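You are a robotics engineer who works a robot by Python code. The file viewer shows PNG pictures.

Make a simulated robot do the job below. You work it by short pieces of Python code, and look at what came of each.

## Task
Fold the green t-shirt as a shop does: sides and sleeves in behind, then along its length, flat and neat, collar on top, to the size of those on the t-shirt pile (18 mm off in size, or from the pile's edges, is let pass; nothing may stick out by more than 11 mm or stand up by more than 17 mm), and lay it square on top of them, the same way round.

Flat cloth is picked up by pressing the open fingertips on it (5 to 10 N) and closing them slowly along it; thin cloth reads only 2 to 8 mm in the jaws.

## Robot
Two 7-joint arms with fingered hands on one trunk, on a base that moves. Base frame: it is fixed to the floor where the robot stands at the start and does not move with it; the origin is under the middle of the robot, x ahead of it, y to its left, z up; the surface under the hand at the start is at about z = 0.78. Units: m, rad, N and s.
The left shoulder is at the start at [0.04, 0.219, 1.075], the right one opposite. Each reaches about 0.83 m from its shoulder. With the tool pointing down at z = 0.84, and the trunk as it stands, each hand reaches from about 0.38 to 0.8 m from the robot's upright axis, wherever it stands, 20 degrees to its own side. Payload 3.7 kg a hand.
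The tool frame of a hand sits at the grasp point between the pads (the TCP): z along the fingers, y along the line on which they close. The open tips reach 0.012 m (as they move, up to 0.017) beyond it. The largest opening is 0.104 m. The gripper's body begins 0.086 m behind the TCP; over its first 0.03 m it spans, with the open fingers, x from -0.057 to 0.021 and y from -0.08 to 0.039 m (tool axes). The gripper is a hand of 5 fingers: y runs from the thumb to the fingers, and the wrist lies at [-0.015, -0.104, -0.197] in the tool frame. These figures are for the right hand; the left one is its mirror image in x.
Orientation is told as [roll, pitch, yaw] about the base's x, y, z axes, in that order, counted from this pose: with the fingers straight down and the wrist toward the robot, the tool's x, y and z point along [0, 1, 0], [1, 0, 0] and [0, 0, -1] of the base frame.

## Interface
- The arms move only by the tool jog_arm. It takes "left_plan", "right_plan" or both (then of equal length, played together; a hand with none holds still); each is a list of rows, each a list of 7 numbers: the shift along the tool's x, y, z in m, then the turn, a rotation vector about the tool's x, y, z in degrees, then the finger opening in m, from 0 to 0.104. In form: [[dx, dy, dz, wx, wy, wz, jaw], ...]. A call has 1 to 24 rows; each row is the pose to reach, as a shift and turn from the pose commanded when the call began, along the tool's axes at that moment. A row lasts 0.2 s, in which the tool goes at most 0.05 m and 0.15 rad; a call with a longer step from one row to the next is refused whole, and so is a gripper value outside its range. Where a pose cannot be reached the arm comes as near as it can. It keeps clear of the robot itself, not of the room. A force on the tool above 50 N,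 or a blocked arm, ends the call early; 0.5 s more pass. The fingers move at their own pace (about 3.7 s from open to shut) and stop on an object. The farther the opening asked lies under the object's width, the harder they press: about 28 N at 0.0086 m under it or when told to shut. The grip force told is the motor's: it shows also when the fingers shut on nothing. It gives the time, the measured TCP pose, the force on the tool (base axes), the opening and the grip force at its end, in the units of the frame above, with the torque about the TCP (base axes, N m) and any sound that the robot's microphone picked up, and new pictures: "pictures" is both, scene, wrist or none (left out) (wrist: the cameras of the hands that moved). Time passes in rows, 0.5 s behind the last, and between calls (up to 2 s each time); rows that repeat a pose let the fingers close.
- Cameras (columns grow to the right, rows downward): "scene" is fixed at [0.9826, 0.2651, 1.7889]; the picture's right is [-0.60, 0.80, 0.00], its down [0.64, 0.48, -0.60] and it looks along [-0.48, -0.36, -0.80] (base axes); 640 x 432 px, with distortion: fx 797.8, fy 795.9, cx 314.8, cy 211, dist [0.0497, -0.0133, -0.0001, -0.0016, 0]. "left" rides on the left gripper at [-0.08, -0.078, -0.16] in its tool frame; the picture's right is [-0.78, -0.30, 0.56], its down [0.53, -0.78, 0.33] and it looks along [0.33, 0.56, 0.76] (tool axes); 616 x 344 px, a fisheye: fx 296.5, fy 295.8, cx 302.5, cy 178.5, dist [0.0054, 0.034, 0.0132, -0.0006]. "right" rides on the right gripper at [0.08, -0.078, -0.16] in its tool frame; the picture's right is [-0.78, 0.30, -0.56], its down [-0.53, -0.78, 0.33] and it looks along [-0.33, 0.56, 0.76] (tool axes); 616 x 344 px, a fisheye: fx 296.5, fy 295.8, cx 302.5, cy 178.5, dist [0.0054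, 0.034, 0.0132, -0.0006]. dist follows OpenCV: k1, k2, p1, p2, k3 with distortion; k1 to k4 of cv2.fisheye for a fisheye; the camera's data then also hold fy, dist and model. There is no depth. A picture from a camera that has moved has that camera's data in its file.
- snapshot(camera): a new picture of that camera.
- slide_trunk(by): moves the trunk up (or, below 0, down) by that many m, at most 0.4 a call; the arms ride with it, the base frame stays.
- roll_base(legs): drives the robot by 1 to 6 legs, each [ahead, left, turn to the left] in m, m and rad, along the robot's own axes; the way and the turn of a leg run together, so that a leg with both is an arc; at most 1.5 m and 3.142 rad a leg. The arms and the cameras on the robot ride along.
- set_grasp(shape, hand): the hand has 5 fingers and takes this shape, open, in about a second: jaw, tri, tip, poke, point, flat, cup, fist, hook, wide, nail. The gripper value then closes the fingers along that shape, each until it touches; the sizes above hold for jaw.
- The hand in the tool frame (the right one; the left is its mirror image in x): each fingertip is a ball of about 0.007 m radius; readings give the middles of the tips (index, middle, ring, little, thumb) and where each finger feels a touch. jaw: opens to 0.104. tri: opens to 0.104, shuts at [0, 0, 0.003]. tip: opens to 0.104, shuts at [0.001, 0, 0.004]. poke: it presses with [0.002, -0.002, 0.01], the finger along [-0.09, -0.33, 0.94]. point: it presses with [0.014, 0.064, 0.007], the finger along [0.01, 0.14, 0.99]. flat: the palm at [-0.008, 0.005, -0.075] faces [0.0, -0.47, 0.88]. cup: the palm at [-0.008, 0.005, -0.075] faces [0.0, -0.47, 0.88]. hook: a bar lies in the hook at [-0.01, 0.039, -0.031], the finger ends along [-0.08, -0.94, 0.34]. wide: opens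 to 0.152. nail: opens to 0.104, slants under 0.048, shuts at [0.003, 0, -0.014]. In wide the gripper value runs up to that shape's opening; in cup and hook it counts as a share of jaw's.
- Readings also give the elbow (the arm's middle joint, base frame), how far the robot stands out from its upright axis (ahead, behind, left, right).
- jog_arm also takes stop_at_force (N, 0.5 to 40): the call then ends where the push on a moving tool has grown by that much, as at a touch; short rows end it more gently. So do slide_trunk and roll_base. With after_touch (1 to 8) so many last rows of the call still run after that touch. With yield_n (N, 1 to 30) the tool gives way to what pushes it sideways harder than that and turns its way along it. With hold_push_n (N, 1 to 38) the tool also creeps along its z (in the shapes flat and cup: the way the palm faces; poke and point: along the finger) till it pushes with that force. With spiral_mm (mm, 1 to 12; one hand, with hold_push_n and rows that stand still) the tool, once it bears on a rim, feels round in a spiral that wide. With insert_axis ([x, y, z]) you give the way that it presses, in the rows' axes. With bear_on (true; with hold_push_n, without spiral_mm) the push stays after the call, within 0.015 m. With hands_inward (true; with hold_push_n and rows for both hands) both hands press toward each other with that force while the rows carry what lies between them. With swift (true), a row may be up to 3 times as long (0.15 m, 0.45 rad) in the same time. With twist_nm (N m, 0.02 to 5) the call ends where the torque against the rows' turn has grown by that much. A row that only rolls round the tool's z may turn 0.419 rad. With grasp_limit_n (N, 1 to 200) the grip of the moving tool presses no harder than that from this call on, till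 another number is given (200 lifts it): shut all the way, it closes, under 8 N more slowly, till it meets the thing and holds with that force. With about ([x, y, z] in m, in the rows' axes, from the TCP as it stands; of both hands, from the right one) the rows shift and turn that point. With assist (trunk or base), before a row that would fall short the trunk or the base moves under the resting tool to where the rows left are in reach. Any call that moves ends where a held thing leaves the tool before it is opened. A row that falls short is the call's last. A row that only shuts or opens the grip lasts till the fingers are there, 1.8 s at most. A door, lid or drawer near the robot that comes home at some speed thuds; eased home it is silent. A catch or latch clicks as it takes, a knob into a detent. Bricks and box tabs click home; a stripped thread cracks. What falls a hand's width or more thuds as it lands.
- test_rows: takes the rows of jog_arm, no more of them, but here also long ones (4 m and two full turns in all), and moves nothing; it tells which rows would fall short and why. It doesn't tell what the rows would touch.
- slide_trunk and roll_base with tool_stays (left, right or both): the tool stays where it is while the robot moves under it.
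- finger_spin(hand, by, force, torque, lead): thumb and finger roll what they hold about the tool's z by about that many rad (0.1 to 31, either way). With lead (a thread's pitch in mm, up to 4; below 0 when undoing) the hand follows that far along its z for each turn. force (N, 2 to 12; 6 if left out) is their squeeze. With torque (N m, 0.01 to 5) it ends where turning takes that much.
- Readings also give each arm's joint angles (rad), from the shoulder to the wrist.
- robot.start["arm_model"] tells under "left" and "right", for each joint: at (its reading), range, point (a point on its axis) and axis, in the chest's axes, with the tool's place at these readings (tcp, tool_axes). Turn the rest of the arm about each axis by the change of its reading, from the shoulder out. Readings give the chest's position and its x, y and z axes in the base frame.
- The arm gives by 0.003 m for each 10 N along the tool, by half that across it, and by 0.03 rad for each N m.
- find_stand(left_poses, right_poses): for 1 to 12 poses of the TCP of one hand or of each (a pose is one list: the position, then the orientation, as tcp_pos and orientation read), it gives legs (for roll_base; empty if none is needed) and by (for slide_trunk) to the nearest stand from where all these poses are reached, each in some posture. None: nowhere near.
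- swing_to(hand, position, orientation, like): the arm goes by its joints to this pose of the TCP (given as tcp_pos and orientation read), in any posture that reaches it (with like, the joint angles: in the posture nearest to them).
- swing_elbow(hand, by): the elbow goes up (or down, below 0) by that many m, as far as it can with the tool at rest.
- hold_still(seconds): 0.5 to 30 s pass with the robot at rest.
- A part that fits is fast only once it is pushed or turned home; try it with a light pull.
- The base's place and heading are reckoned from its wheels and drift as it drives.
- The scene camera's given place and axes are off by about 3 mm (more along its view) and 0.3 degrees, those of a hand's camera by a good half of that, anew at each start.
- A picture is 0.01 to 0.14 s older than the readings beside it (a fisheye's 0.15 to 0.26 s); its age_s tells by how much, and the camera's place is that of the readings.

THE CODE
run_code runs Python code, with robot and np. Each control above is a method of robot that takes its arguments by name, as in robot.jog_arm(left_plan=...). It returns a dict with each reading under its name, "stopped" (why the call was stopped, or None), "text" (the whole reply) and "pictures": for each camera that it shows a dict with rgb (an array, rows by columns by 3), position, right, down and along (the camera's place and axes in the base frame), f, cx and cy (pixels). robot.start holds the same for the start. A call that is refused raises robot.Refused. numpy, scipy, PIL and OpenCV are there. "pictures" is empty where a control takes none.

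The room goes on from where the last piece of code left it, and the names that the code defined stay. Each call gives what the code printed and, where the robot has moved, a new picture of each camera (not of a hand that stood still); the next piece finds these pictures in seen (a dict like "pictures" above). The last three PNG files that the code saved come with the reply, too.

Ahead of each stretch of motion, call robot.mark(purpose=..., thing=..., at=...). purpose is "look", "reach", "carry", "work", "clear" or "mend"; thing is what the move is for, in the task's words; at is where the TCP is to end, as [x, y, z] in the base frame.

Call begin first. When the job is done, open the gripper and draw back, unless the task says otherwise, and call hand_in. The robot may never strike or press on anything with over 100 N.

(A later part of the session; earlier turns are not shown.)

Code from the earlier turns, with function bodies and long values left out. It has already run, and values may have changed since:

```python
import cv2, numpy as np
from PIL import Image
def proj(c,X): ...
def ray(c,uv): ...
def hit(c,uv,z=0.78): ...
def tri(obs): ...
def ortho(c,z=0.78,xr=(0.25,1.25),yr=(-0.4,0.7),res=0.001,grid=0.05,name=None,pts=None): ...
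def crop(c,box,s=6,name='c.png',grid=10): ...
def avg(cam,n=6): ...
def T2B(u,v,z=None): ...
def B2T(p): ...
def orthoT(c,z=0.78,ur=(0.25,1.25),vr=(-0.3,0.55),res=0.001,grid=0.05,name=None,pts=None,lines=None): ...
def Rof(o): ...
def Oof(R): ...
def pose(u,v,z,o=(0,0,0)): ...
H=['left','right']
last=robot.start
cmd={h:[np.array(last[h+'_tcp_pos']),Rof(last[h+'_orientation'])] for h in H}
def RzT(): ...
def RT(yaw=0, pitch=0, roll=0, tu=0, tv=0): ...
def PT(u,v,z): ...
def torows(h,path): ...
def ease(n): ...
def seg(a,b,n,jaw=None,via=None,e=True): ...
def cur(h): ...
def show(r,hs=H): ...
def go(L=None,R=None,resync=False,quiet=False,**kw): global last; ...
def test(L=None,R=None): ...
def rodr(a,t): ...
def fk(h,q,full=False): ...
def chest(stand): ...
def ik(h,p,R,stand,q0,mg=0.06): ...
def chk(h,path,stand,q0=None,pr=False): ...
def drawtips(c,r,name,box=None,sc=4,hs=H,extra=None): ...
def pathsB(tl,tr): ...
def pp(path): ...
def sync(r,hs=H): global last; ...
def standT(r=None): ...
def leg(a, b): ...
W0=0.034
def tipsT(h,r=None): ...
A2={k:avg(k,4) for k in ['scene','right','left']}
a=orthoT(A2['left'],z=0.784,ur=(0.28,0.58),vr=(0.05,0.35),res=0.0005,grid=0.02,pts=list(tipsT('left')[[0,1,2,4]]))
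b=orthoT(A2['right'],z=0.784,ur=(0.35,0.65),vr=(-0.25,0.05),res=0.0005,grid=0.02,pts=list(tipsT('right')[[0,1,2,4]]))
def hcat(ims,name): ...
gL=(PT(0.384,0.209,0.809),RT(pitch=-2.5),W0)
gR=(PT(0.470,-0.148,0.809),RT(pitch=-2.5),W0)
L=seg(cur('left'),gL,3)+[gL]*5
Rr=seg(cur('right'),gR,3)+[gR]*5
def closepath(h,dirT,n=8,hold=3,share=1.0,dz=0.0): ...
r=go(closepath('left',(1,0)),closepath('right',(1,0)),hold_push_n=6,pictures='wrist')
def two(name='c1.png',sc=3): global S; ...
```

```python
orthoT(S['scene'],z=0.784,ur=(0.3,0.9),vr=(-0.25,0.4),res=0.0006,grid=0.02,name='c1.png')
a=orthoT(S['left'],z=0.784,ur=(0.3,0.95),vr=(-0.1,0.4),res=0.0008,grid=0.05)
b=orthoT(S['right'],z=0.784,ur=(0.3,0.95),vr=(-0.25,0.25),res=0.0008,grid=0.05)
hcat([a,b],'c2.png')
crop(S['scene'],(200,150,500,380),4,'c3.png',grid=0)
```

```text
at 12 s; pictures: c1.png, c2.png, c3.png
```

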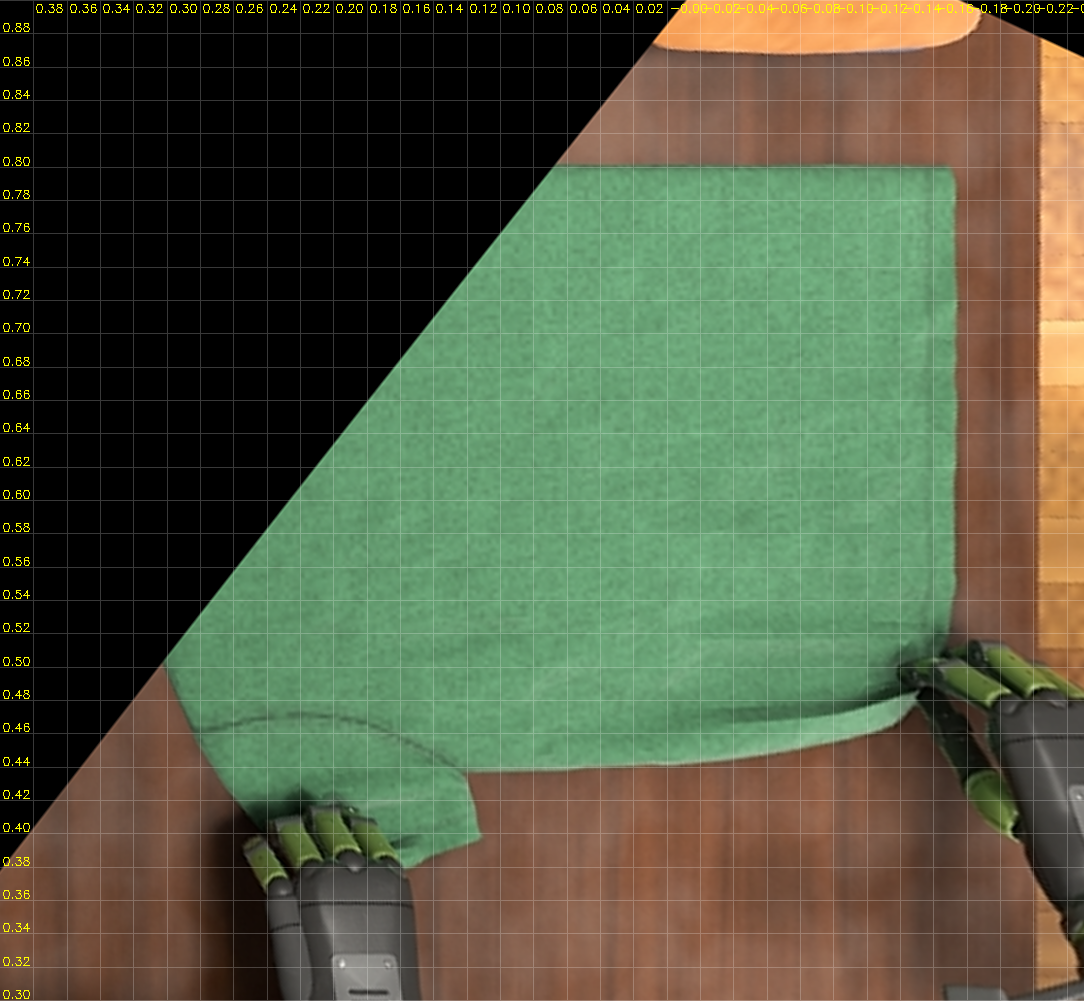

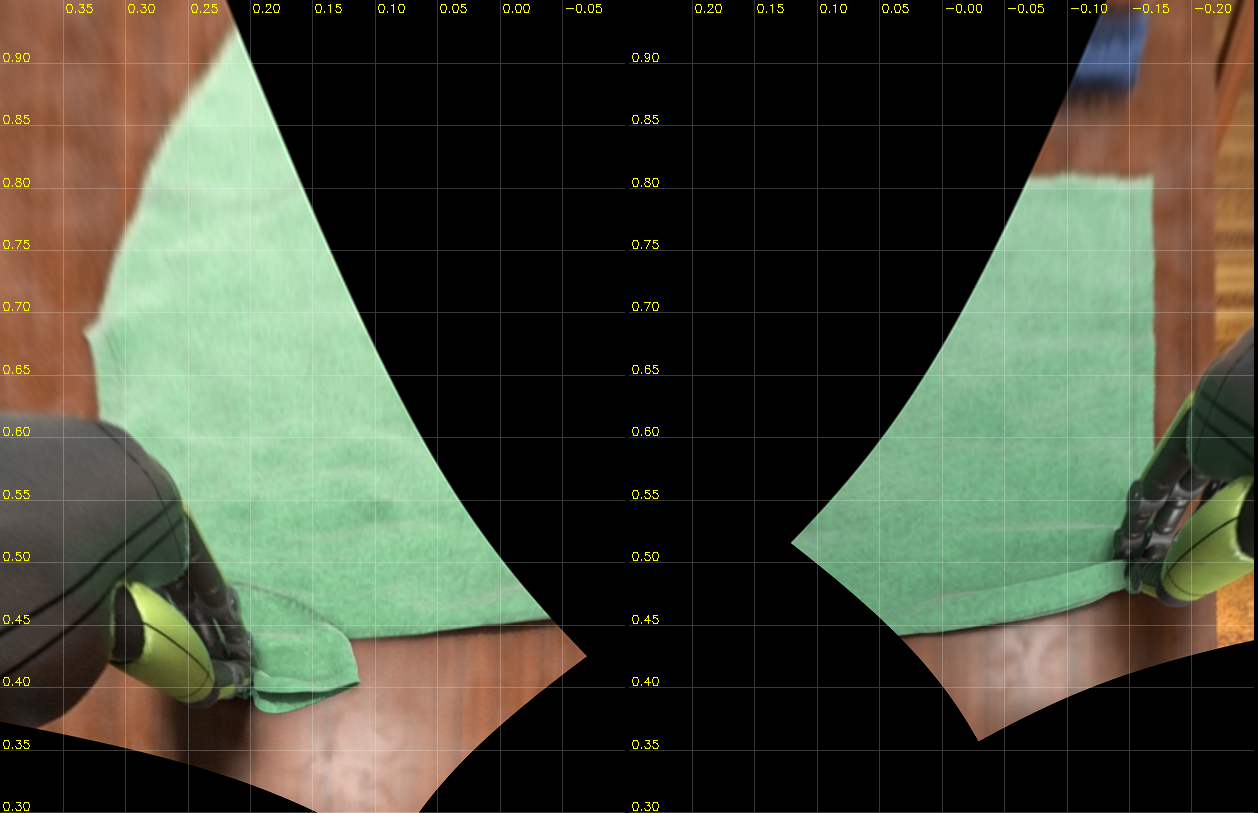

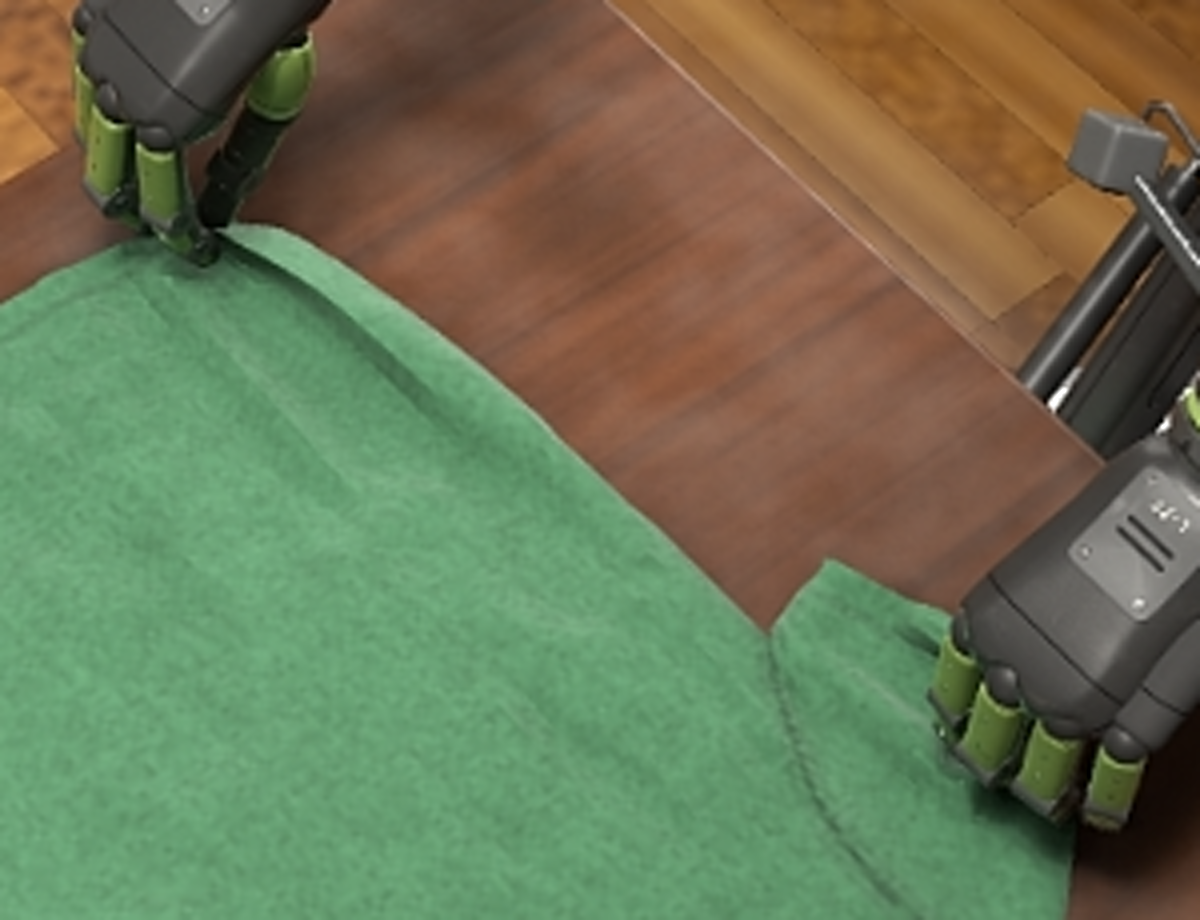

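```python
def arc(u0,u1,v0,v1,z0,z1,ztop,p0,p1,phis,jaw=0.0,Rf=None):
    out=[]
    for ph in phis:
        s_=(1-np.cos(np.radians(ph)))/2; t=ph/180
        z=z0+(z1-z0)*s_+(ztop-(z0+z1)/2)*np.sin(np.radians(ph))
        out.append((PT(u0+(u1-u0)*s_,v0+(v1-v0)*s_,z),RT(pitch=p0+(p1-p0)*t) if Rf is None else Rf(t),jaw))
    return out
aL=lambda ph:arc(0.400,0.640,0.2075,0.208,0.7965,0.805,0.897,-2.5,20,ph)
aR=lambda ph:arc(0.486,0.546,-0.149,-0.149,0.796,0.808,0.820,-2.5,50,ph)
ph=np.linspace(0,105,11)[1:]
test(aL(np.linspace(0,180,13)[1:]),aR(np.linspace(0,180,13)[1:]))
r=go(aL(ph),aR(ph))
two()
crop(S['scene'],(150,120,500,420),3,'c3.png',grid=0)
```

```text
every row is in reach
left fingertips at the last pose, as now bent (base frame): [[0.68, 0.028, 0.791], [0.672, 0.048, 0.802], [0.679, 0.064, 0.801], [0.689, 0.077, 0.811], [0.674, 0.031, 0.802]]
right fingertips at the last pose, as now bent (base frame): [[0.494, -0.274, 0.795], [0.489, -0.295, 0.798], [0.484, -0.31, 0.801], [0.49, -0.328, 0.808], [0.492, -0.282, 0.805]]
t 14.1 stopped None
left T [0.55   0.2086 0.8902] cmdT [0.5511 0.2078 0.8948] rpyT [ 0.2 10.3 -0.3] F [-0.4, 0.0, -0.3] w 0.0 gf 28.0
   tipsT [[0.5623, 0.2013, 0.8819], [0.5465, 0.2189, 0.8917], [0.5504, 0.237, 0.8908], [0.5546, 0.2041, 0.8915]] q [1.553, 0.412, -1.489, 1.682, -1.984, 1.452, -2.007]
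right T [ 0.523  -0.148   0.8186] cmdT [ 0.5238 -0.149   0.8209] rpyT [-0.2 28.  -0.1] F [-0.3, -0.1, -0.8] w 0.0046 gf 28.4
   tipsT [[0.5295, -0.1382, 0.8116], [0.5281, -0.1595, 0.8126], [0.5271, -0.1753, 0.817], [0.5263, -0.1474, 0.8182]] q [1.297, 1.134, -1.358, 1.812, -1.798, 1.471, -2.33]
at 16 s; pictures: scene, right, left, c1.png, c3.png
```

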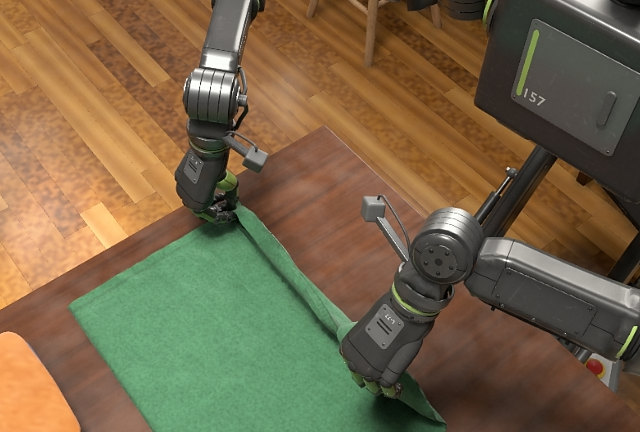

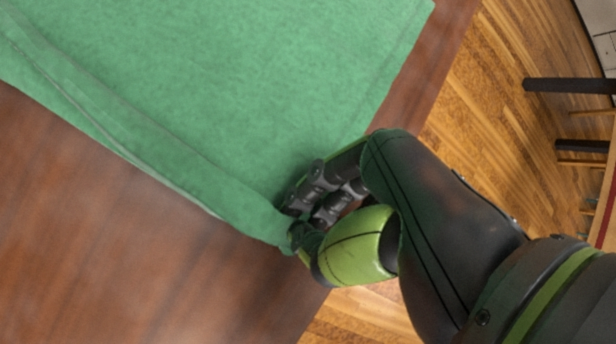

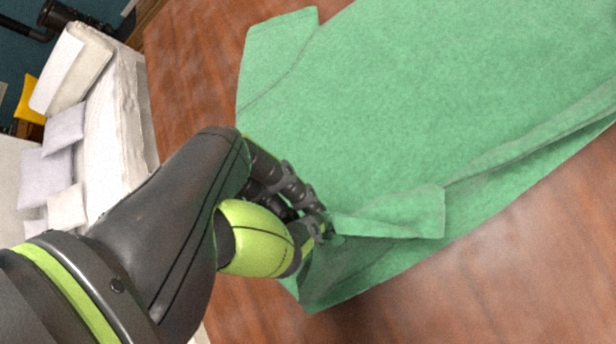

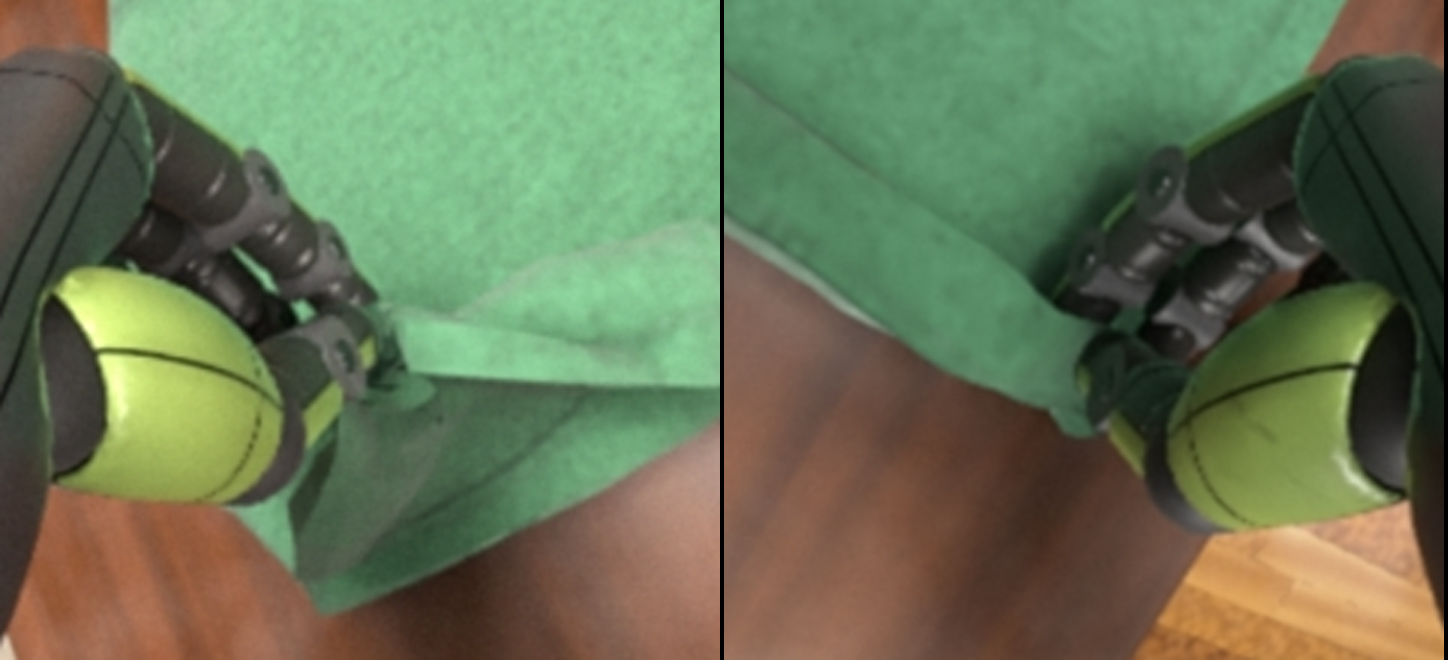

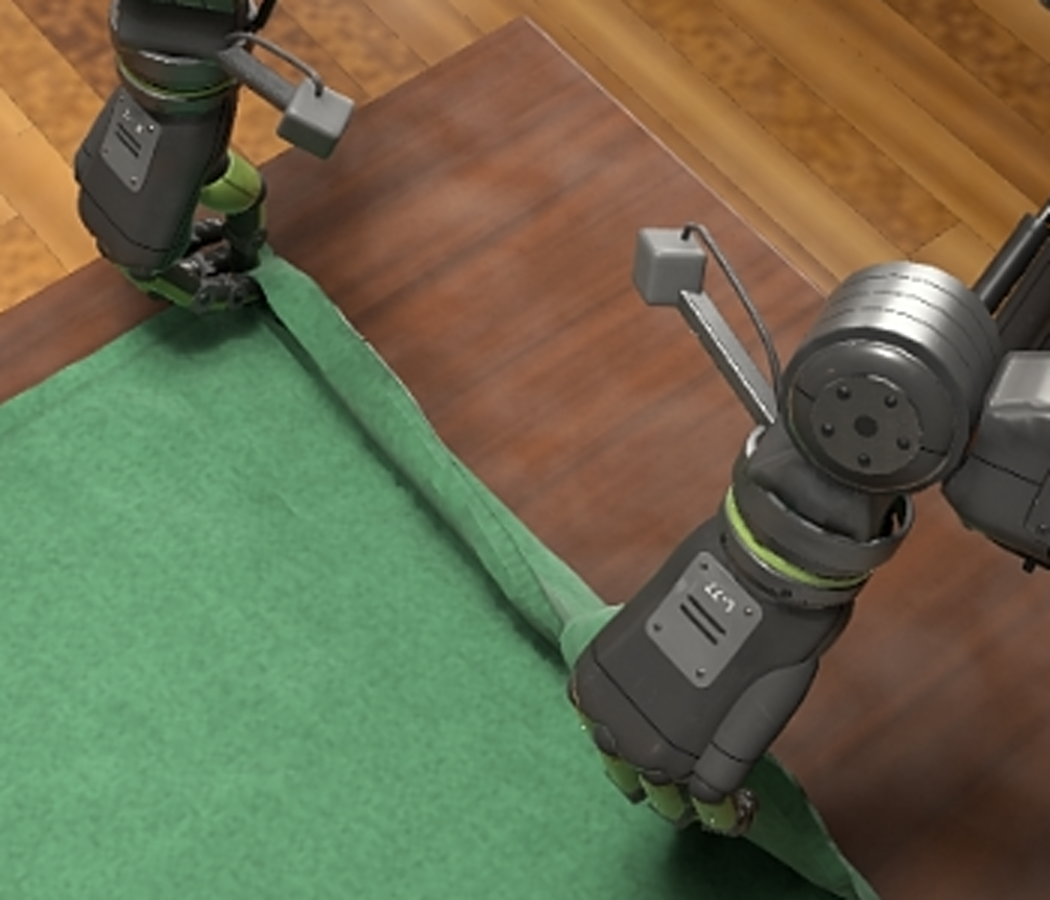

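```python
for h in H: cmd[h][0]=np.array(last[h+'_tcp_pos'])
ph=np.linspace(105,180,9)[1:]
r=go(aL(ph),aR(ph))
two()
crop(S['scene'],(130,120,500,432),3,'c3.png',grid=0)
a=orthoT(S['scene'],z=0.786,ur=(0.4,0.85),vr=(-0.25,0.4),res=0.0006,grid=0.02,name='c2.png')
```

```text
t 17.9 stopped None
left T [0.6398 0.2082 0.8054] cmdT [0.64  0.208 0.805] rpyT [ 0.2 19.6 -0.2] F [-0.5, -0.1, -0.2] w 0.0 gf 28.3
   tipsT [[0.6506, 0.2009, 0.7953], [0.6365, 0.2184, 0.8075], [0.6401, 0.2366, 0.8059], [0.6448, 0.2035, 0.8054]] q [1.435, 0.126, -1.522, 0.958, -1.887, 1.299, -2.424]
right T [ 0.5457 -0.1486  0.8076] cmdT [ 0.546 -0.149  0.808] rpyT [-0.5 49.9 -0.4] F [-0.1, -0.1, -0.2] w 0.0024 gf 28.6
   tipsT [[0.5474, -0.1355, 0.8008], [0.5483, -0.1601, 0.7983], [0.5478, -0.176, 0.8043], [0.5485, -0.148, 0.8061]] q [1.323, 0.853, -1.389, 1.271, -1.606, 1.726, -2.588]
at 18 s; pictures: scene, right, left, c1.png, c3.png, c2.png
```

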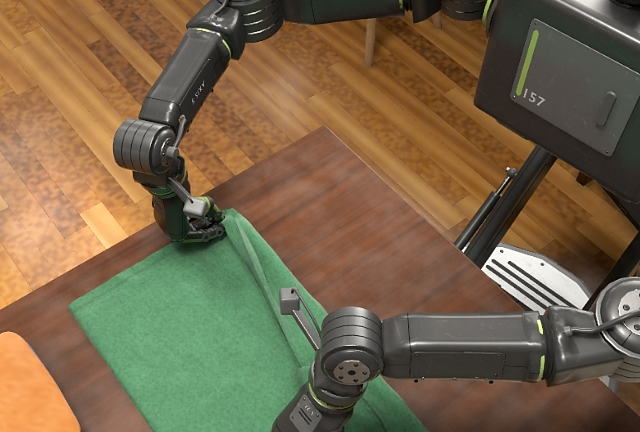

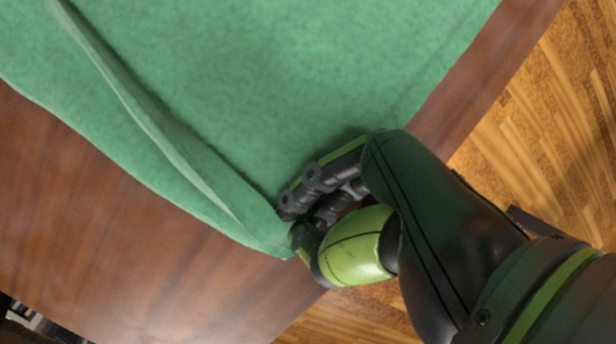

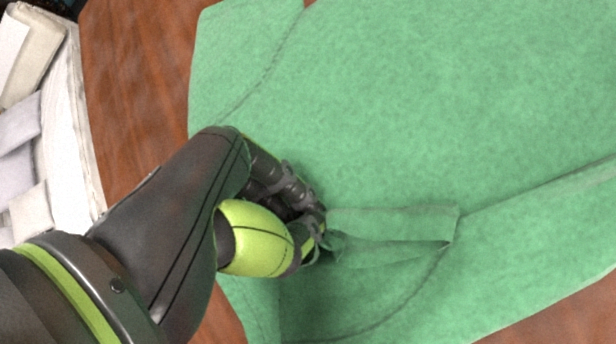

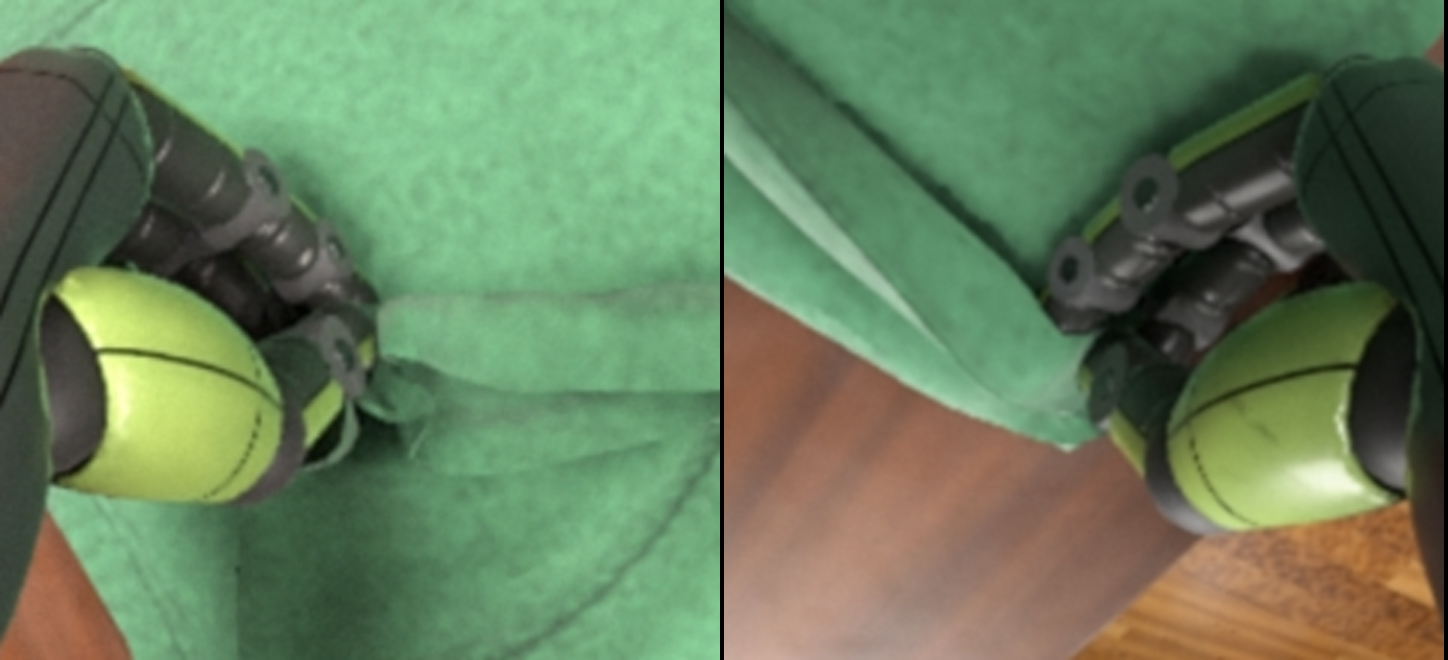

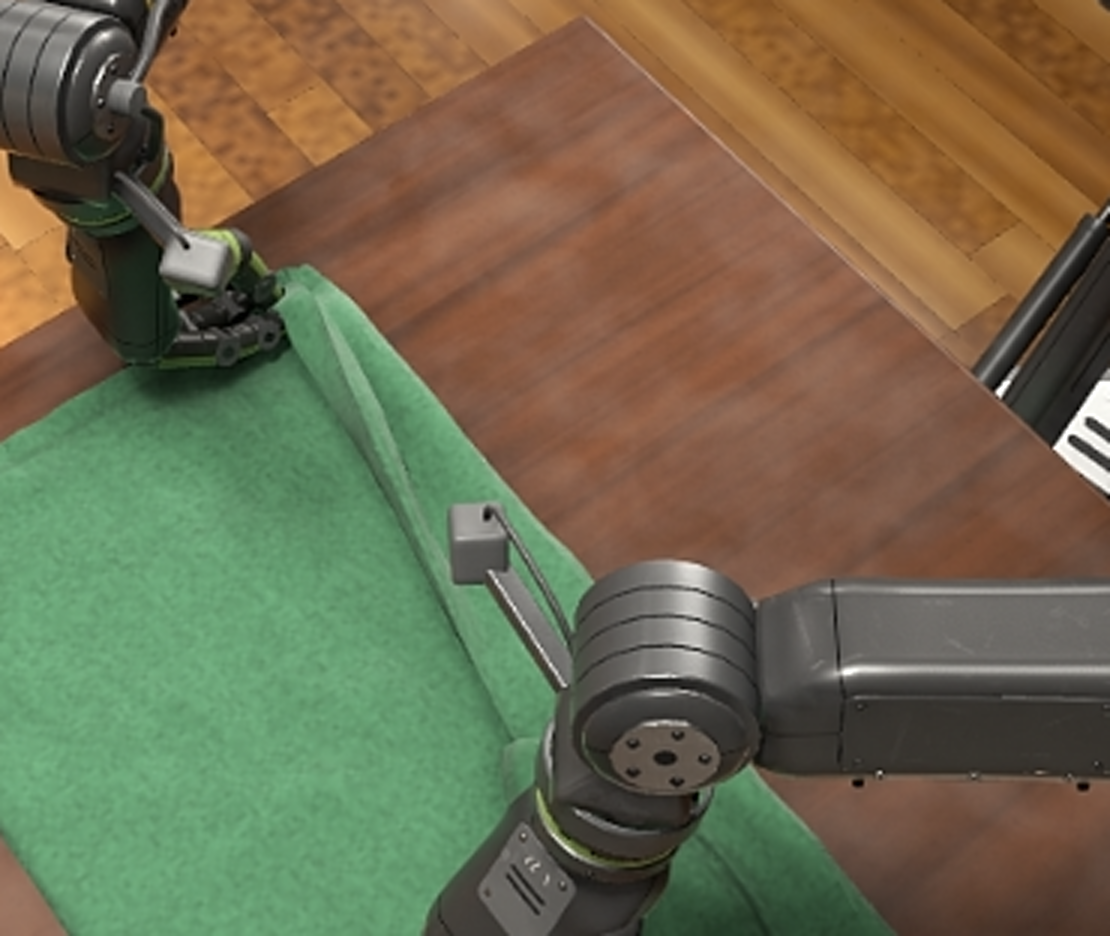

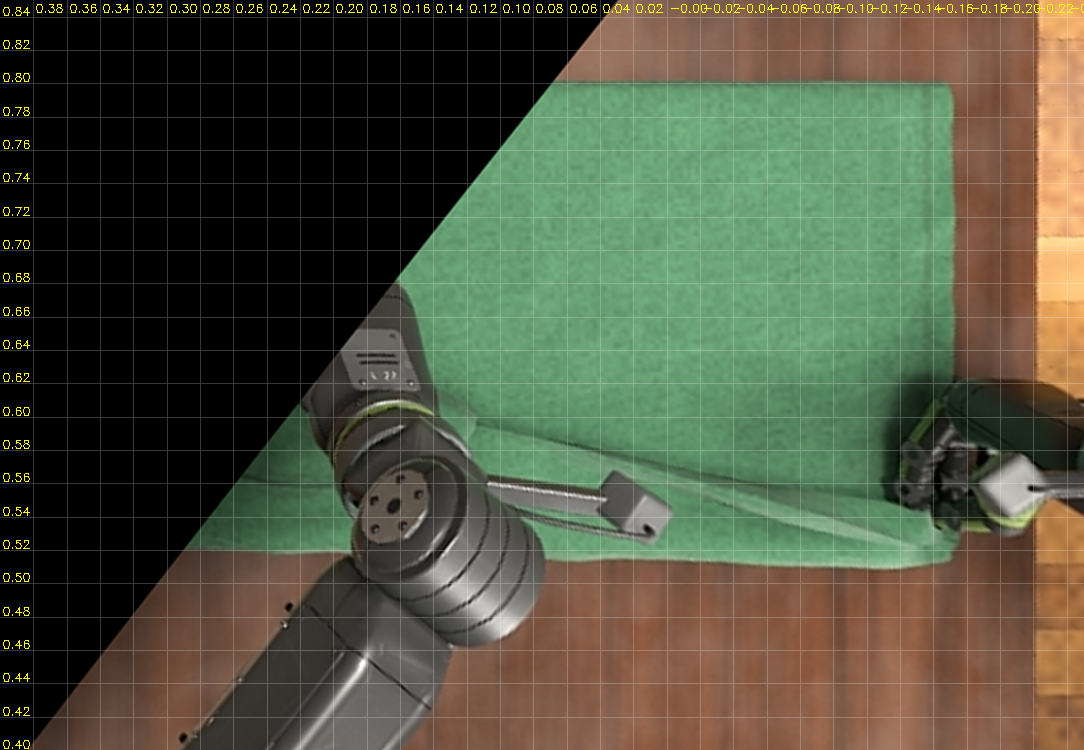

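```python
for h in H: cmd[h][0]=np.array(last[h+'_tcp_pos'])
L=[cur('left')]*2; Rr=seg(cur('right'),(PT(0.559,-0.150,0.808),RT(pitch=50),0.0),2)
for i in range(1,7):
    t=i/6; w=0.032*t
    L.append((PT(0.640+0.014*t,0.208,0.805+0.001*t),RT(pitch=20-5*t),w))
    Rr.append((PT(0.559+0.012*t,-0.150,0.808+0.002*t),RT(pitch=50-20*t),w))
robot.mark(purpose='work',thing='green t-shirt, lay the near edge out flat',at=list(L[-1][0]))
r=go(L,Rr)
two()
crop(S['scene'],(130,120,500,432),3,'c3.png',grid=0)
```

```text
t 20.2 stopped None
left T [0.6536 0.208  0.8062] cmdT [0.654 0.208 0.806] rpyT [ 0.2 14.8 -0.1] F [-0.5, 0.0, -0.1] w 0.0311 gf 0.1
   tipsT [[0.675, 0.2015, 0.7966], [0.6749, 0.2196, 0.7956], [0.6763, 0.235, 0.7999], [0.6295, 0.2077, 0.8089]] q [1.433, 0.138, -1.534, 0.986, -1.946, 1.234, -2.384]
right T [ 0.5709 -0.1513  0.8097] cmdT [ 0.571 -0.15   0.81 ] rpyT [-0.1 29.9 -0.1] F [-0.1, -0.4, -0.6] w 0.0311 gf 0.1
   tipsT [[0.589, -0.1451, 0.7954], [0.5885, -0.1616, 0.7945], [0.5915, -0.178, 0.7988], [0.5489, -0.1512, 0.8189]] q [1.304, 1.004, -1.354, 1.552, -1.784, 1.478, -2.464]
at 20 s; pictures: scene, right, left, c1.png, c3.png
```

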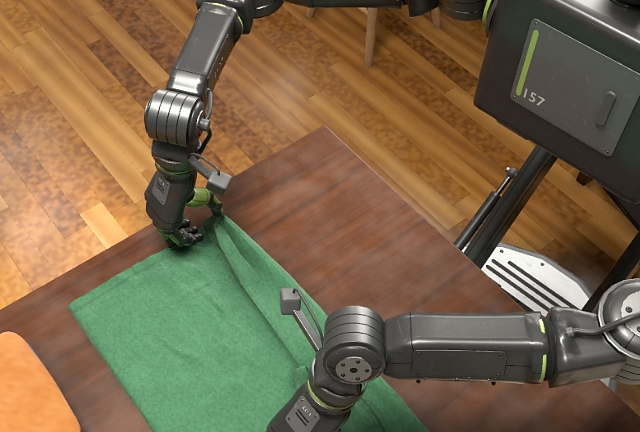

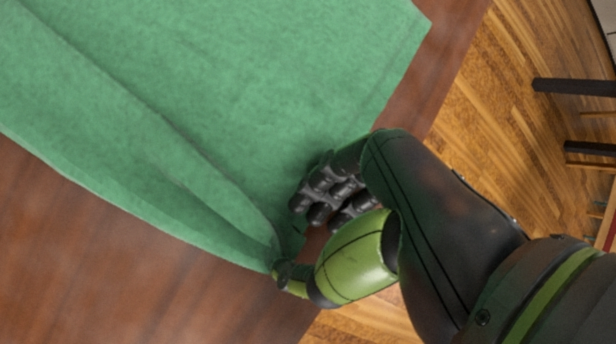

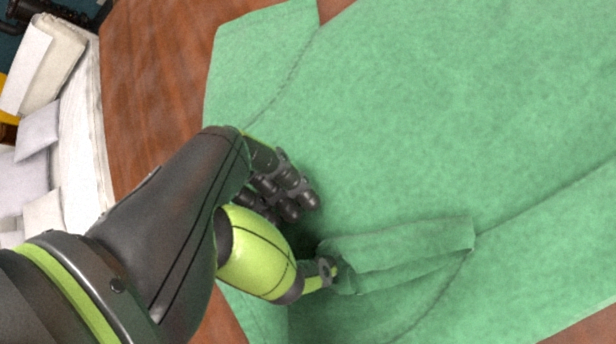

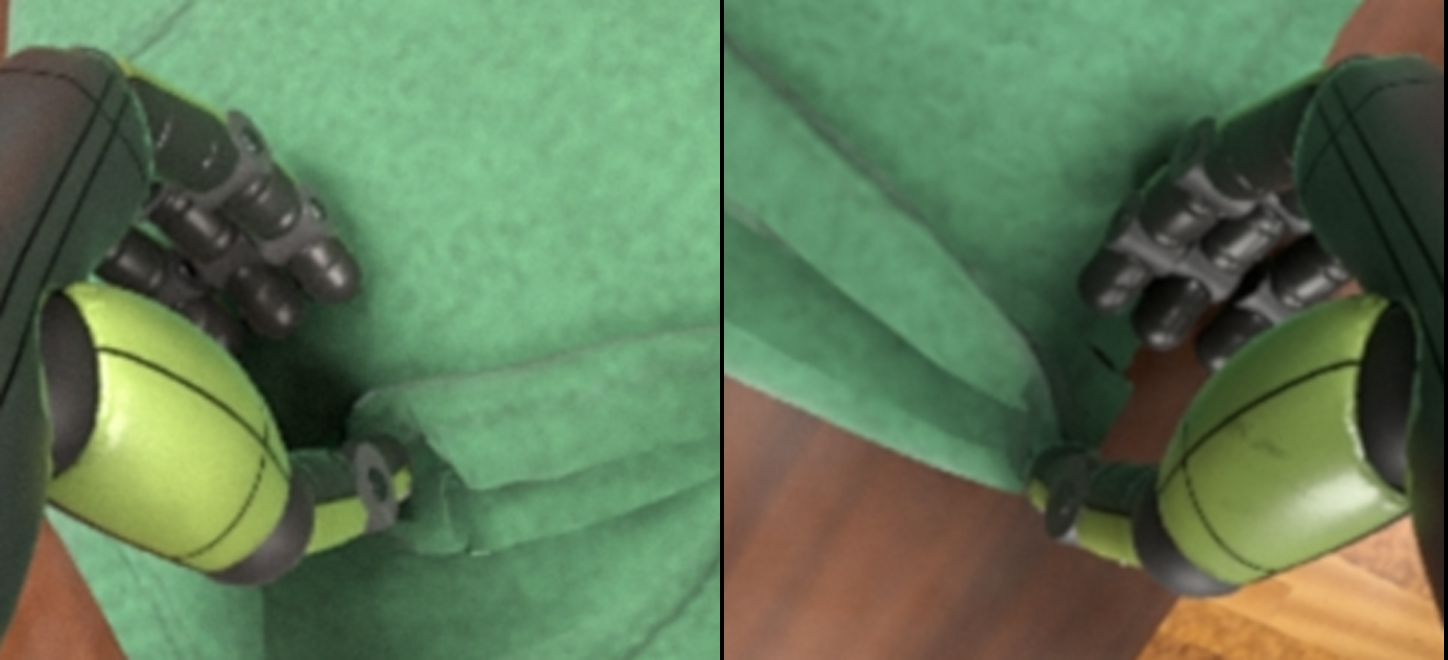

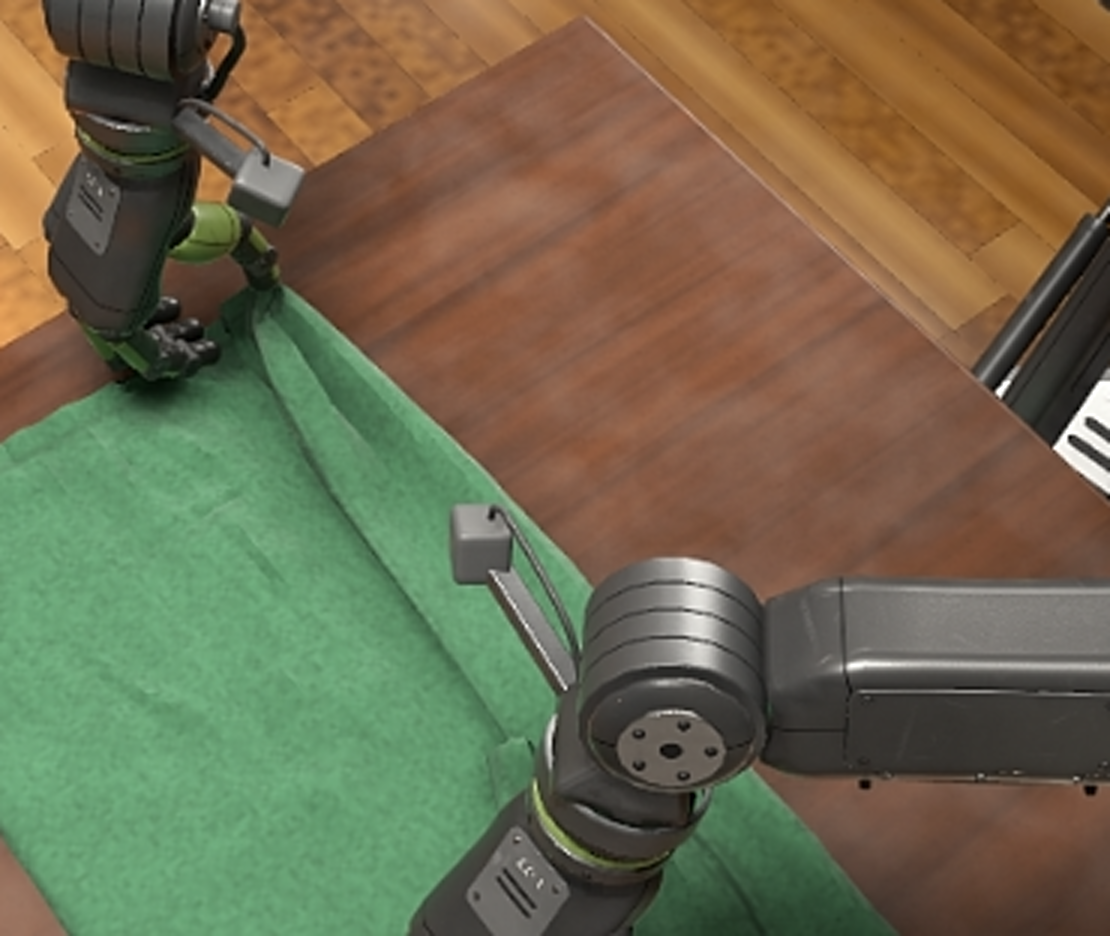

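```python
def enh(im,g=0.7):
    x=im.astype(float); lum=x.mean(2); b=cv2.GaussianBlur(lum,(0,0),25)
    y=x*((130/(b+15))**g)[...,None]; m=cv2.GaussianBlur(y,(0,0),12)
    return np.clip(m+(y-m)*1.8,0,255).astype(np.uint8)
S={k:avg(k,8) for k in ['left','right','scene']}
a=orthoT(S['left'],z=0.795,ur=(0.54,0.74),vr=(0.07,0.27),res=0.0003,grid=0,pts=list(tipsT('left')[[0,1,2,4]]))
b=orthoT(S['right'],z=0.795,ur=(0.48,0.68),vr=(-0.22,-0.02),res=0.0003,grid=0,pts=list(tipsT('right')[[0,1,2,4]]))
hcat([enh(a),enh(b)],'c1.png')
orthoT(S['scene'],z=0.79,ur=(0.48,0.72),vr=(-0.22,0.16),res=0.0003,grid=0.02,name='c2.png',pts=list(tipsT('right')[[0,1,2,4]]))
```

```text
at 20 s; pictures: c1.png, c2.png
```

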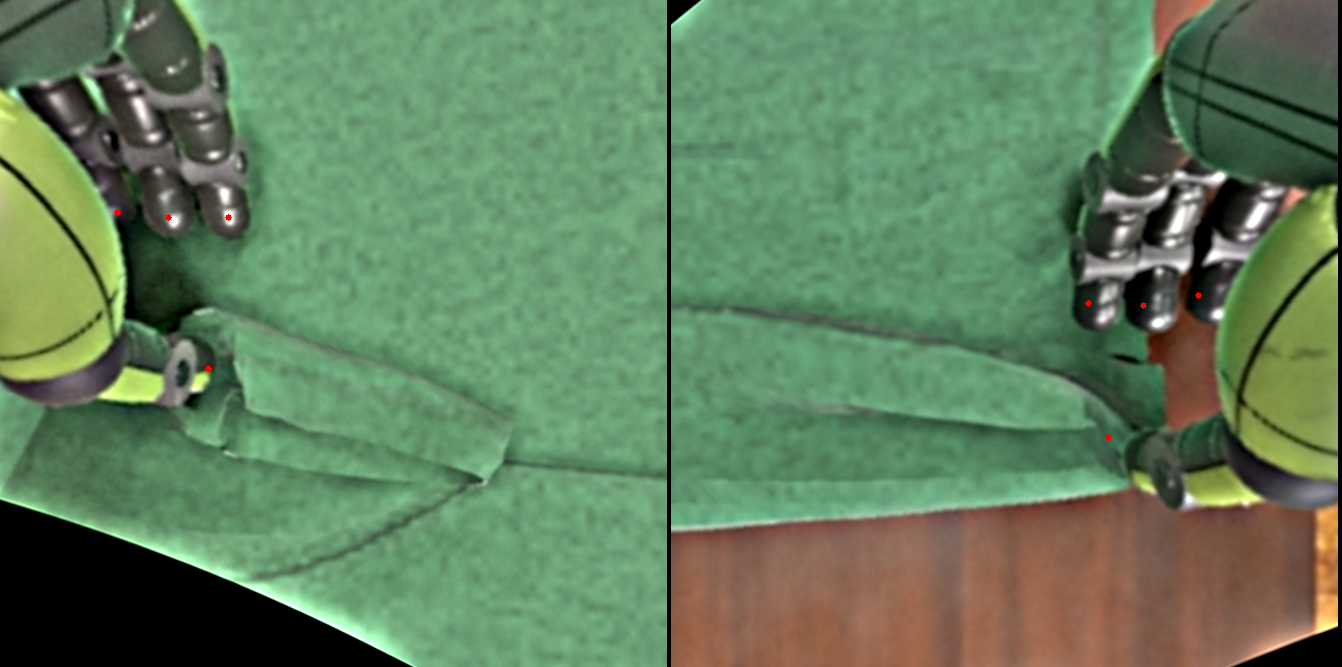

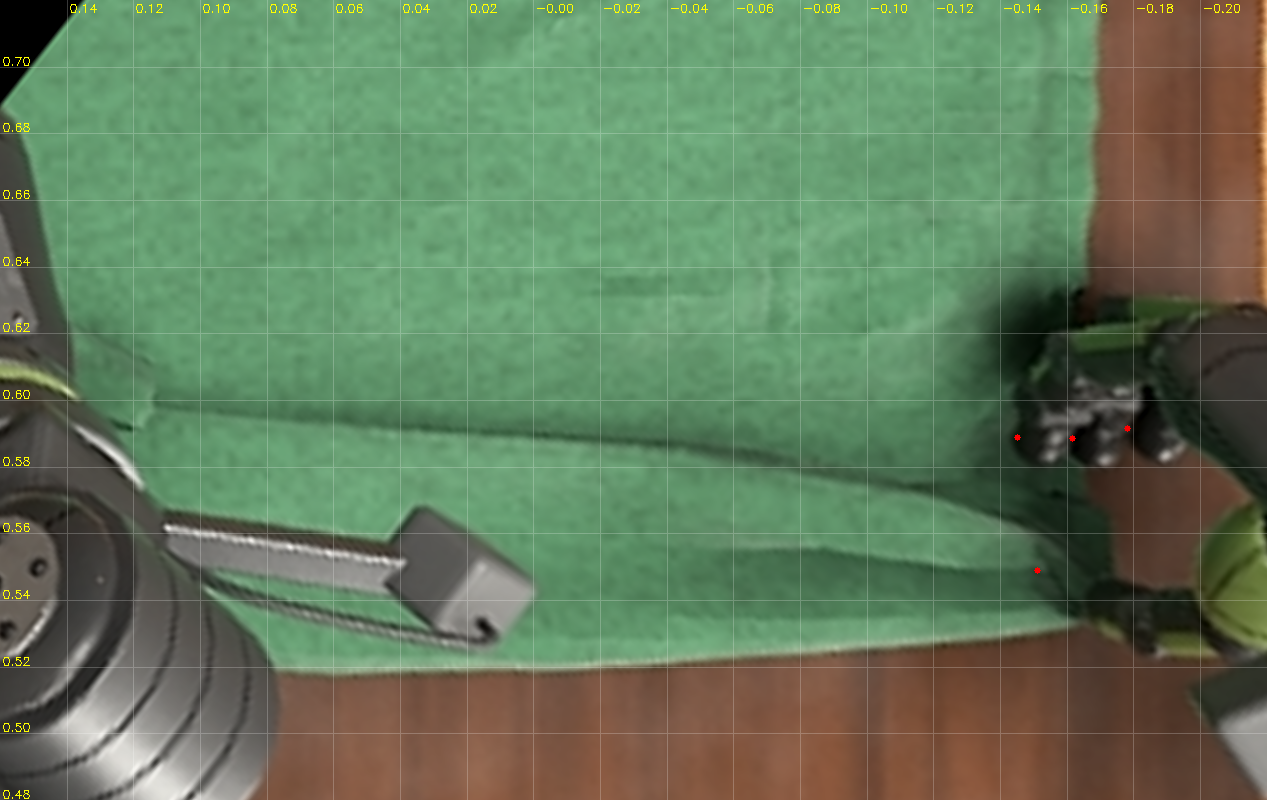

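```python
def z(c,box,sc,e=True):
    im=c['rgb']; im=enh(im) if e else im
    return cv2.resize(im[box[1]:box[3],box[0]:box[2]],None,fx=sc,fy=sc,interpolation=cv2.INTER_CUBIC)
def gam(im,g=0.6): return (255*(im/255.)**g).astype(np.uint8)
hcat([gam(z(S['right'],(235,195,335,305),7,False)),gam(z(S['scene'],(185,185,250,255),11,False))],'c1.png')
hcat([gam(z(S['left'],(290,215,400,310),8,False))],'c2.png')
print(last['text'])
```

```text
t: 20.2
left_tcp_pos: [0.6851, 0.0329, 0.8062]
left_orientation: [0.003, 0.258, -0.262]
left_force: [-0.5, 0.0, -0.1]
left_wrist_torque: [-0.01, -0.09, 0.0]
left_grip_width: 0.0311
left_grasp_force: 0.1
left_shape: jaw
left_fingertips: [[-0.0064, 0.0231, 0.0038], [0.0117, 0.0233, 0.0049], [0.0271, 0.0235, 0.0004], [0.042, 0.0261, -0.0121], [-0.0003, -0.024, 0.0035]]
left_joint angles: [1.433, 0.138, -1.534, 0.986, -1.946, 1.234, -2.384]
left_elbow: [0.476, 0.2889, 1.032]
right_tcp_pos: [0.5128, -0.293, 0.8097]
right_orientation: [-0.002, 0.522, -0.262]
right_force: [-0.1, -0.4, -0.6]
right_wrist_torque: [0.07, -0.01, 0.01]
right_grip_width: 0.0311
right_grasp_force: 0.1
right_shape: jaw
right_fingertips: [[0.0062, 0.0228, 0.0034], [-0.0103, 0.0229, 0.0044], [-0.0267, 0.0233, -0.0008], [-0.0433, 0.0251, -0.0117], [0.0001, -0.0236, 0.003]]
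right_joint angles: [1.304, 1.004, -1.354, 1.552, -1.784, 1.478, -2.464]
right_elbow: [0.2581, -0.4092, 1.0299]
left joints allow a turn about the tool's z of: [0.349, -1.047]
right joints allow a turn about the tool's z of: [2.094, -0.349]
trunk travel left (down, up): [-0.312, 0.159]
robot x, y, heading: [0.0938, 0.0891, -0.121]
stands out: [0.66, 0.4, 0.31, 0.55]
chest position: [0.0768, 0.0903, 1.077]
chest axes: [[0.9926, -0.12, 0.0167], [0.12, 0.9928, 0.0017], [-0.0168, 0.0003, 0.9999]]
at 20 s; pictures: c1.png, c2.png
```

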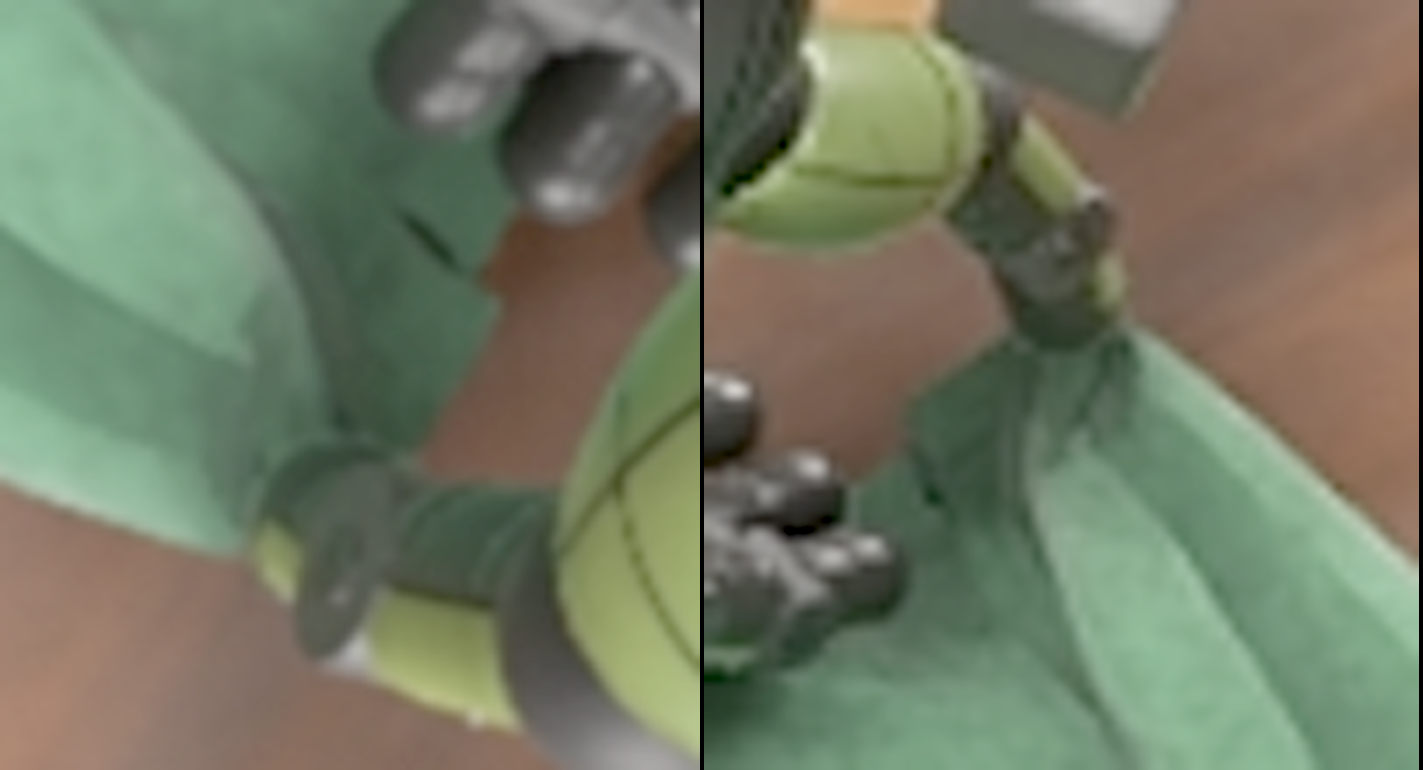

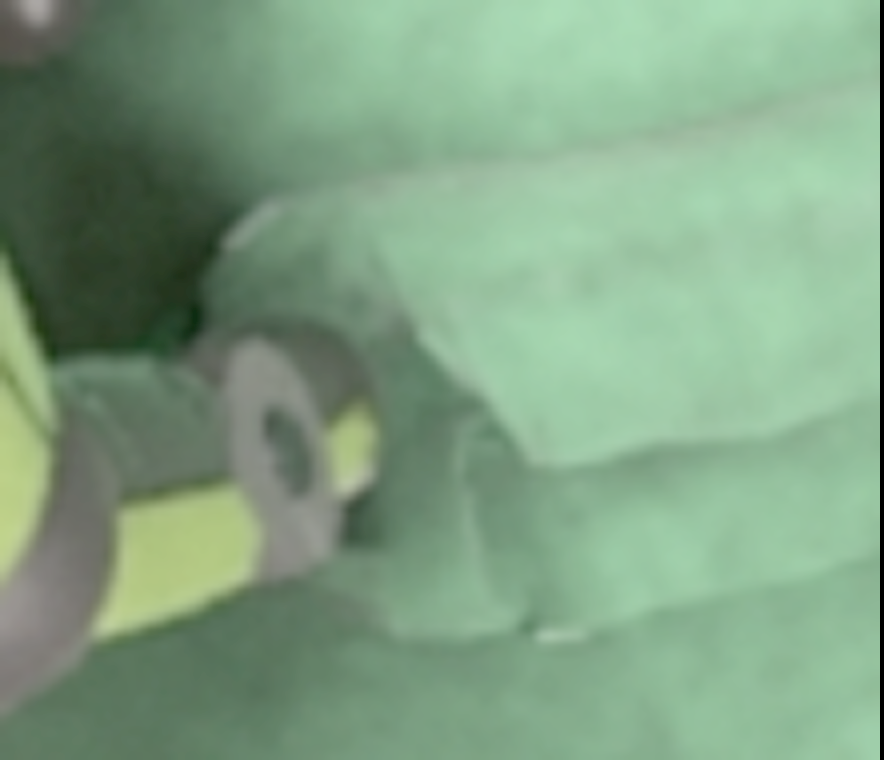

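```python
for a,b in [((270.5,246),(219.6,224.8)),((306.5,237.5),(203.5,221.5)),((296,228),(205,229.5)),((281,250),(214.5,222))]:
    X,e=tri([(S['right'],a),(S['scene'],b)]); print(np.round(B2T(X),4),e)
print(B2T(S['right']['position']),B2T(S['scene']['position']))
```

```text
[ 0.5531 -0.1451  0.7994] [array([-0.8,  0.3]), array([-0.4,  0. ])]
[ 0.5715 -0.16    0.8081] [array([-1.1,  0. ]), array([-0.5, -0.2])]
[ 0.5724 -0.1578  0.7901] [array([-0.8,  0.1]), array([-0.4, -0.1])]
[ 0.5548 -0.1546  0.798 ] [array([ 0.7, -0.3]), array([0.3, 0. ])]
[ 0.58397913 -0.07133849  0.9878    ] [0.88139523 0.50884498 1.7889    ]
at 20 s; pictures: none, as the robot has not moved
```

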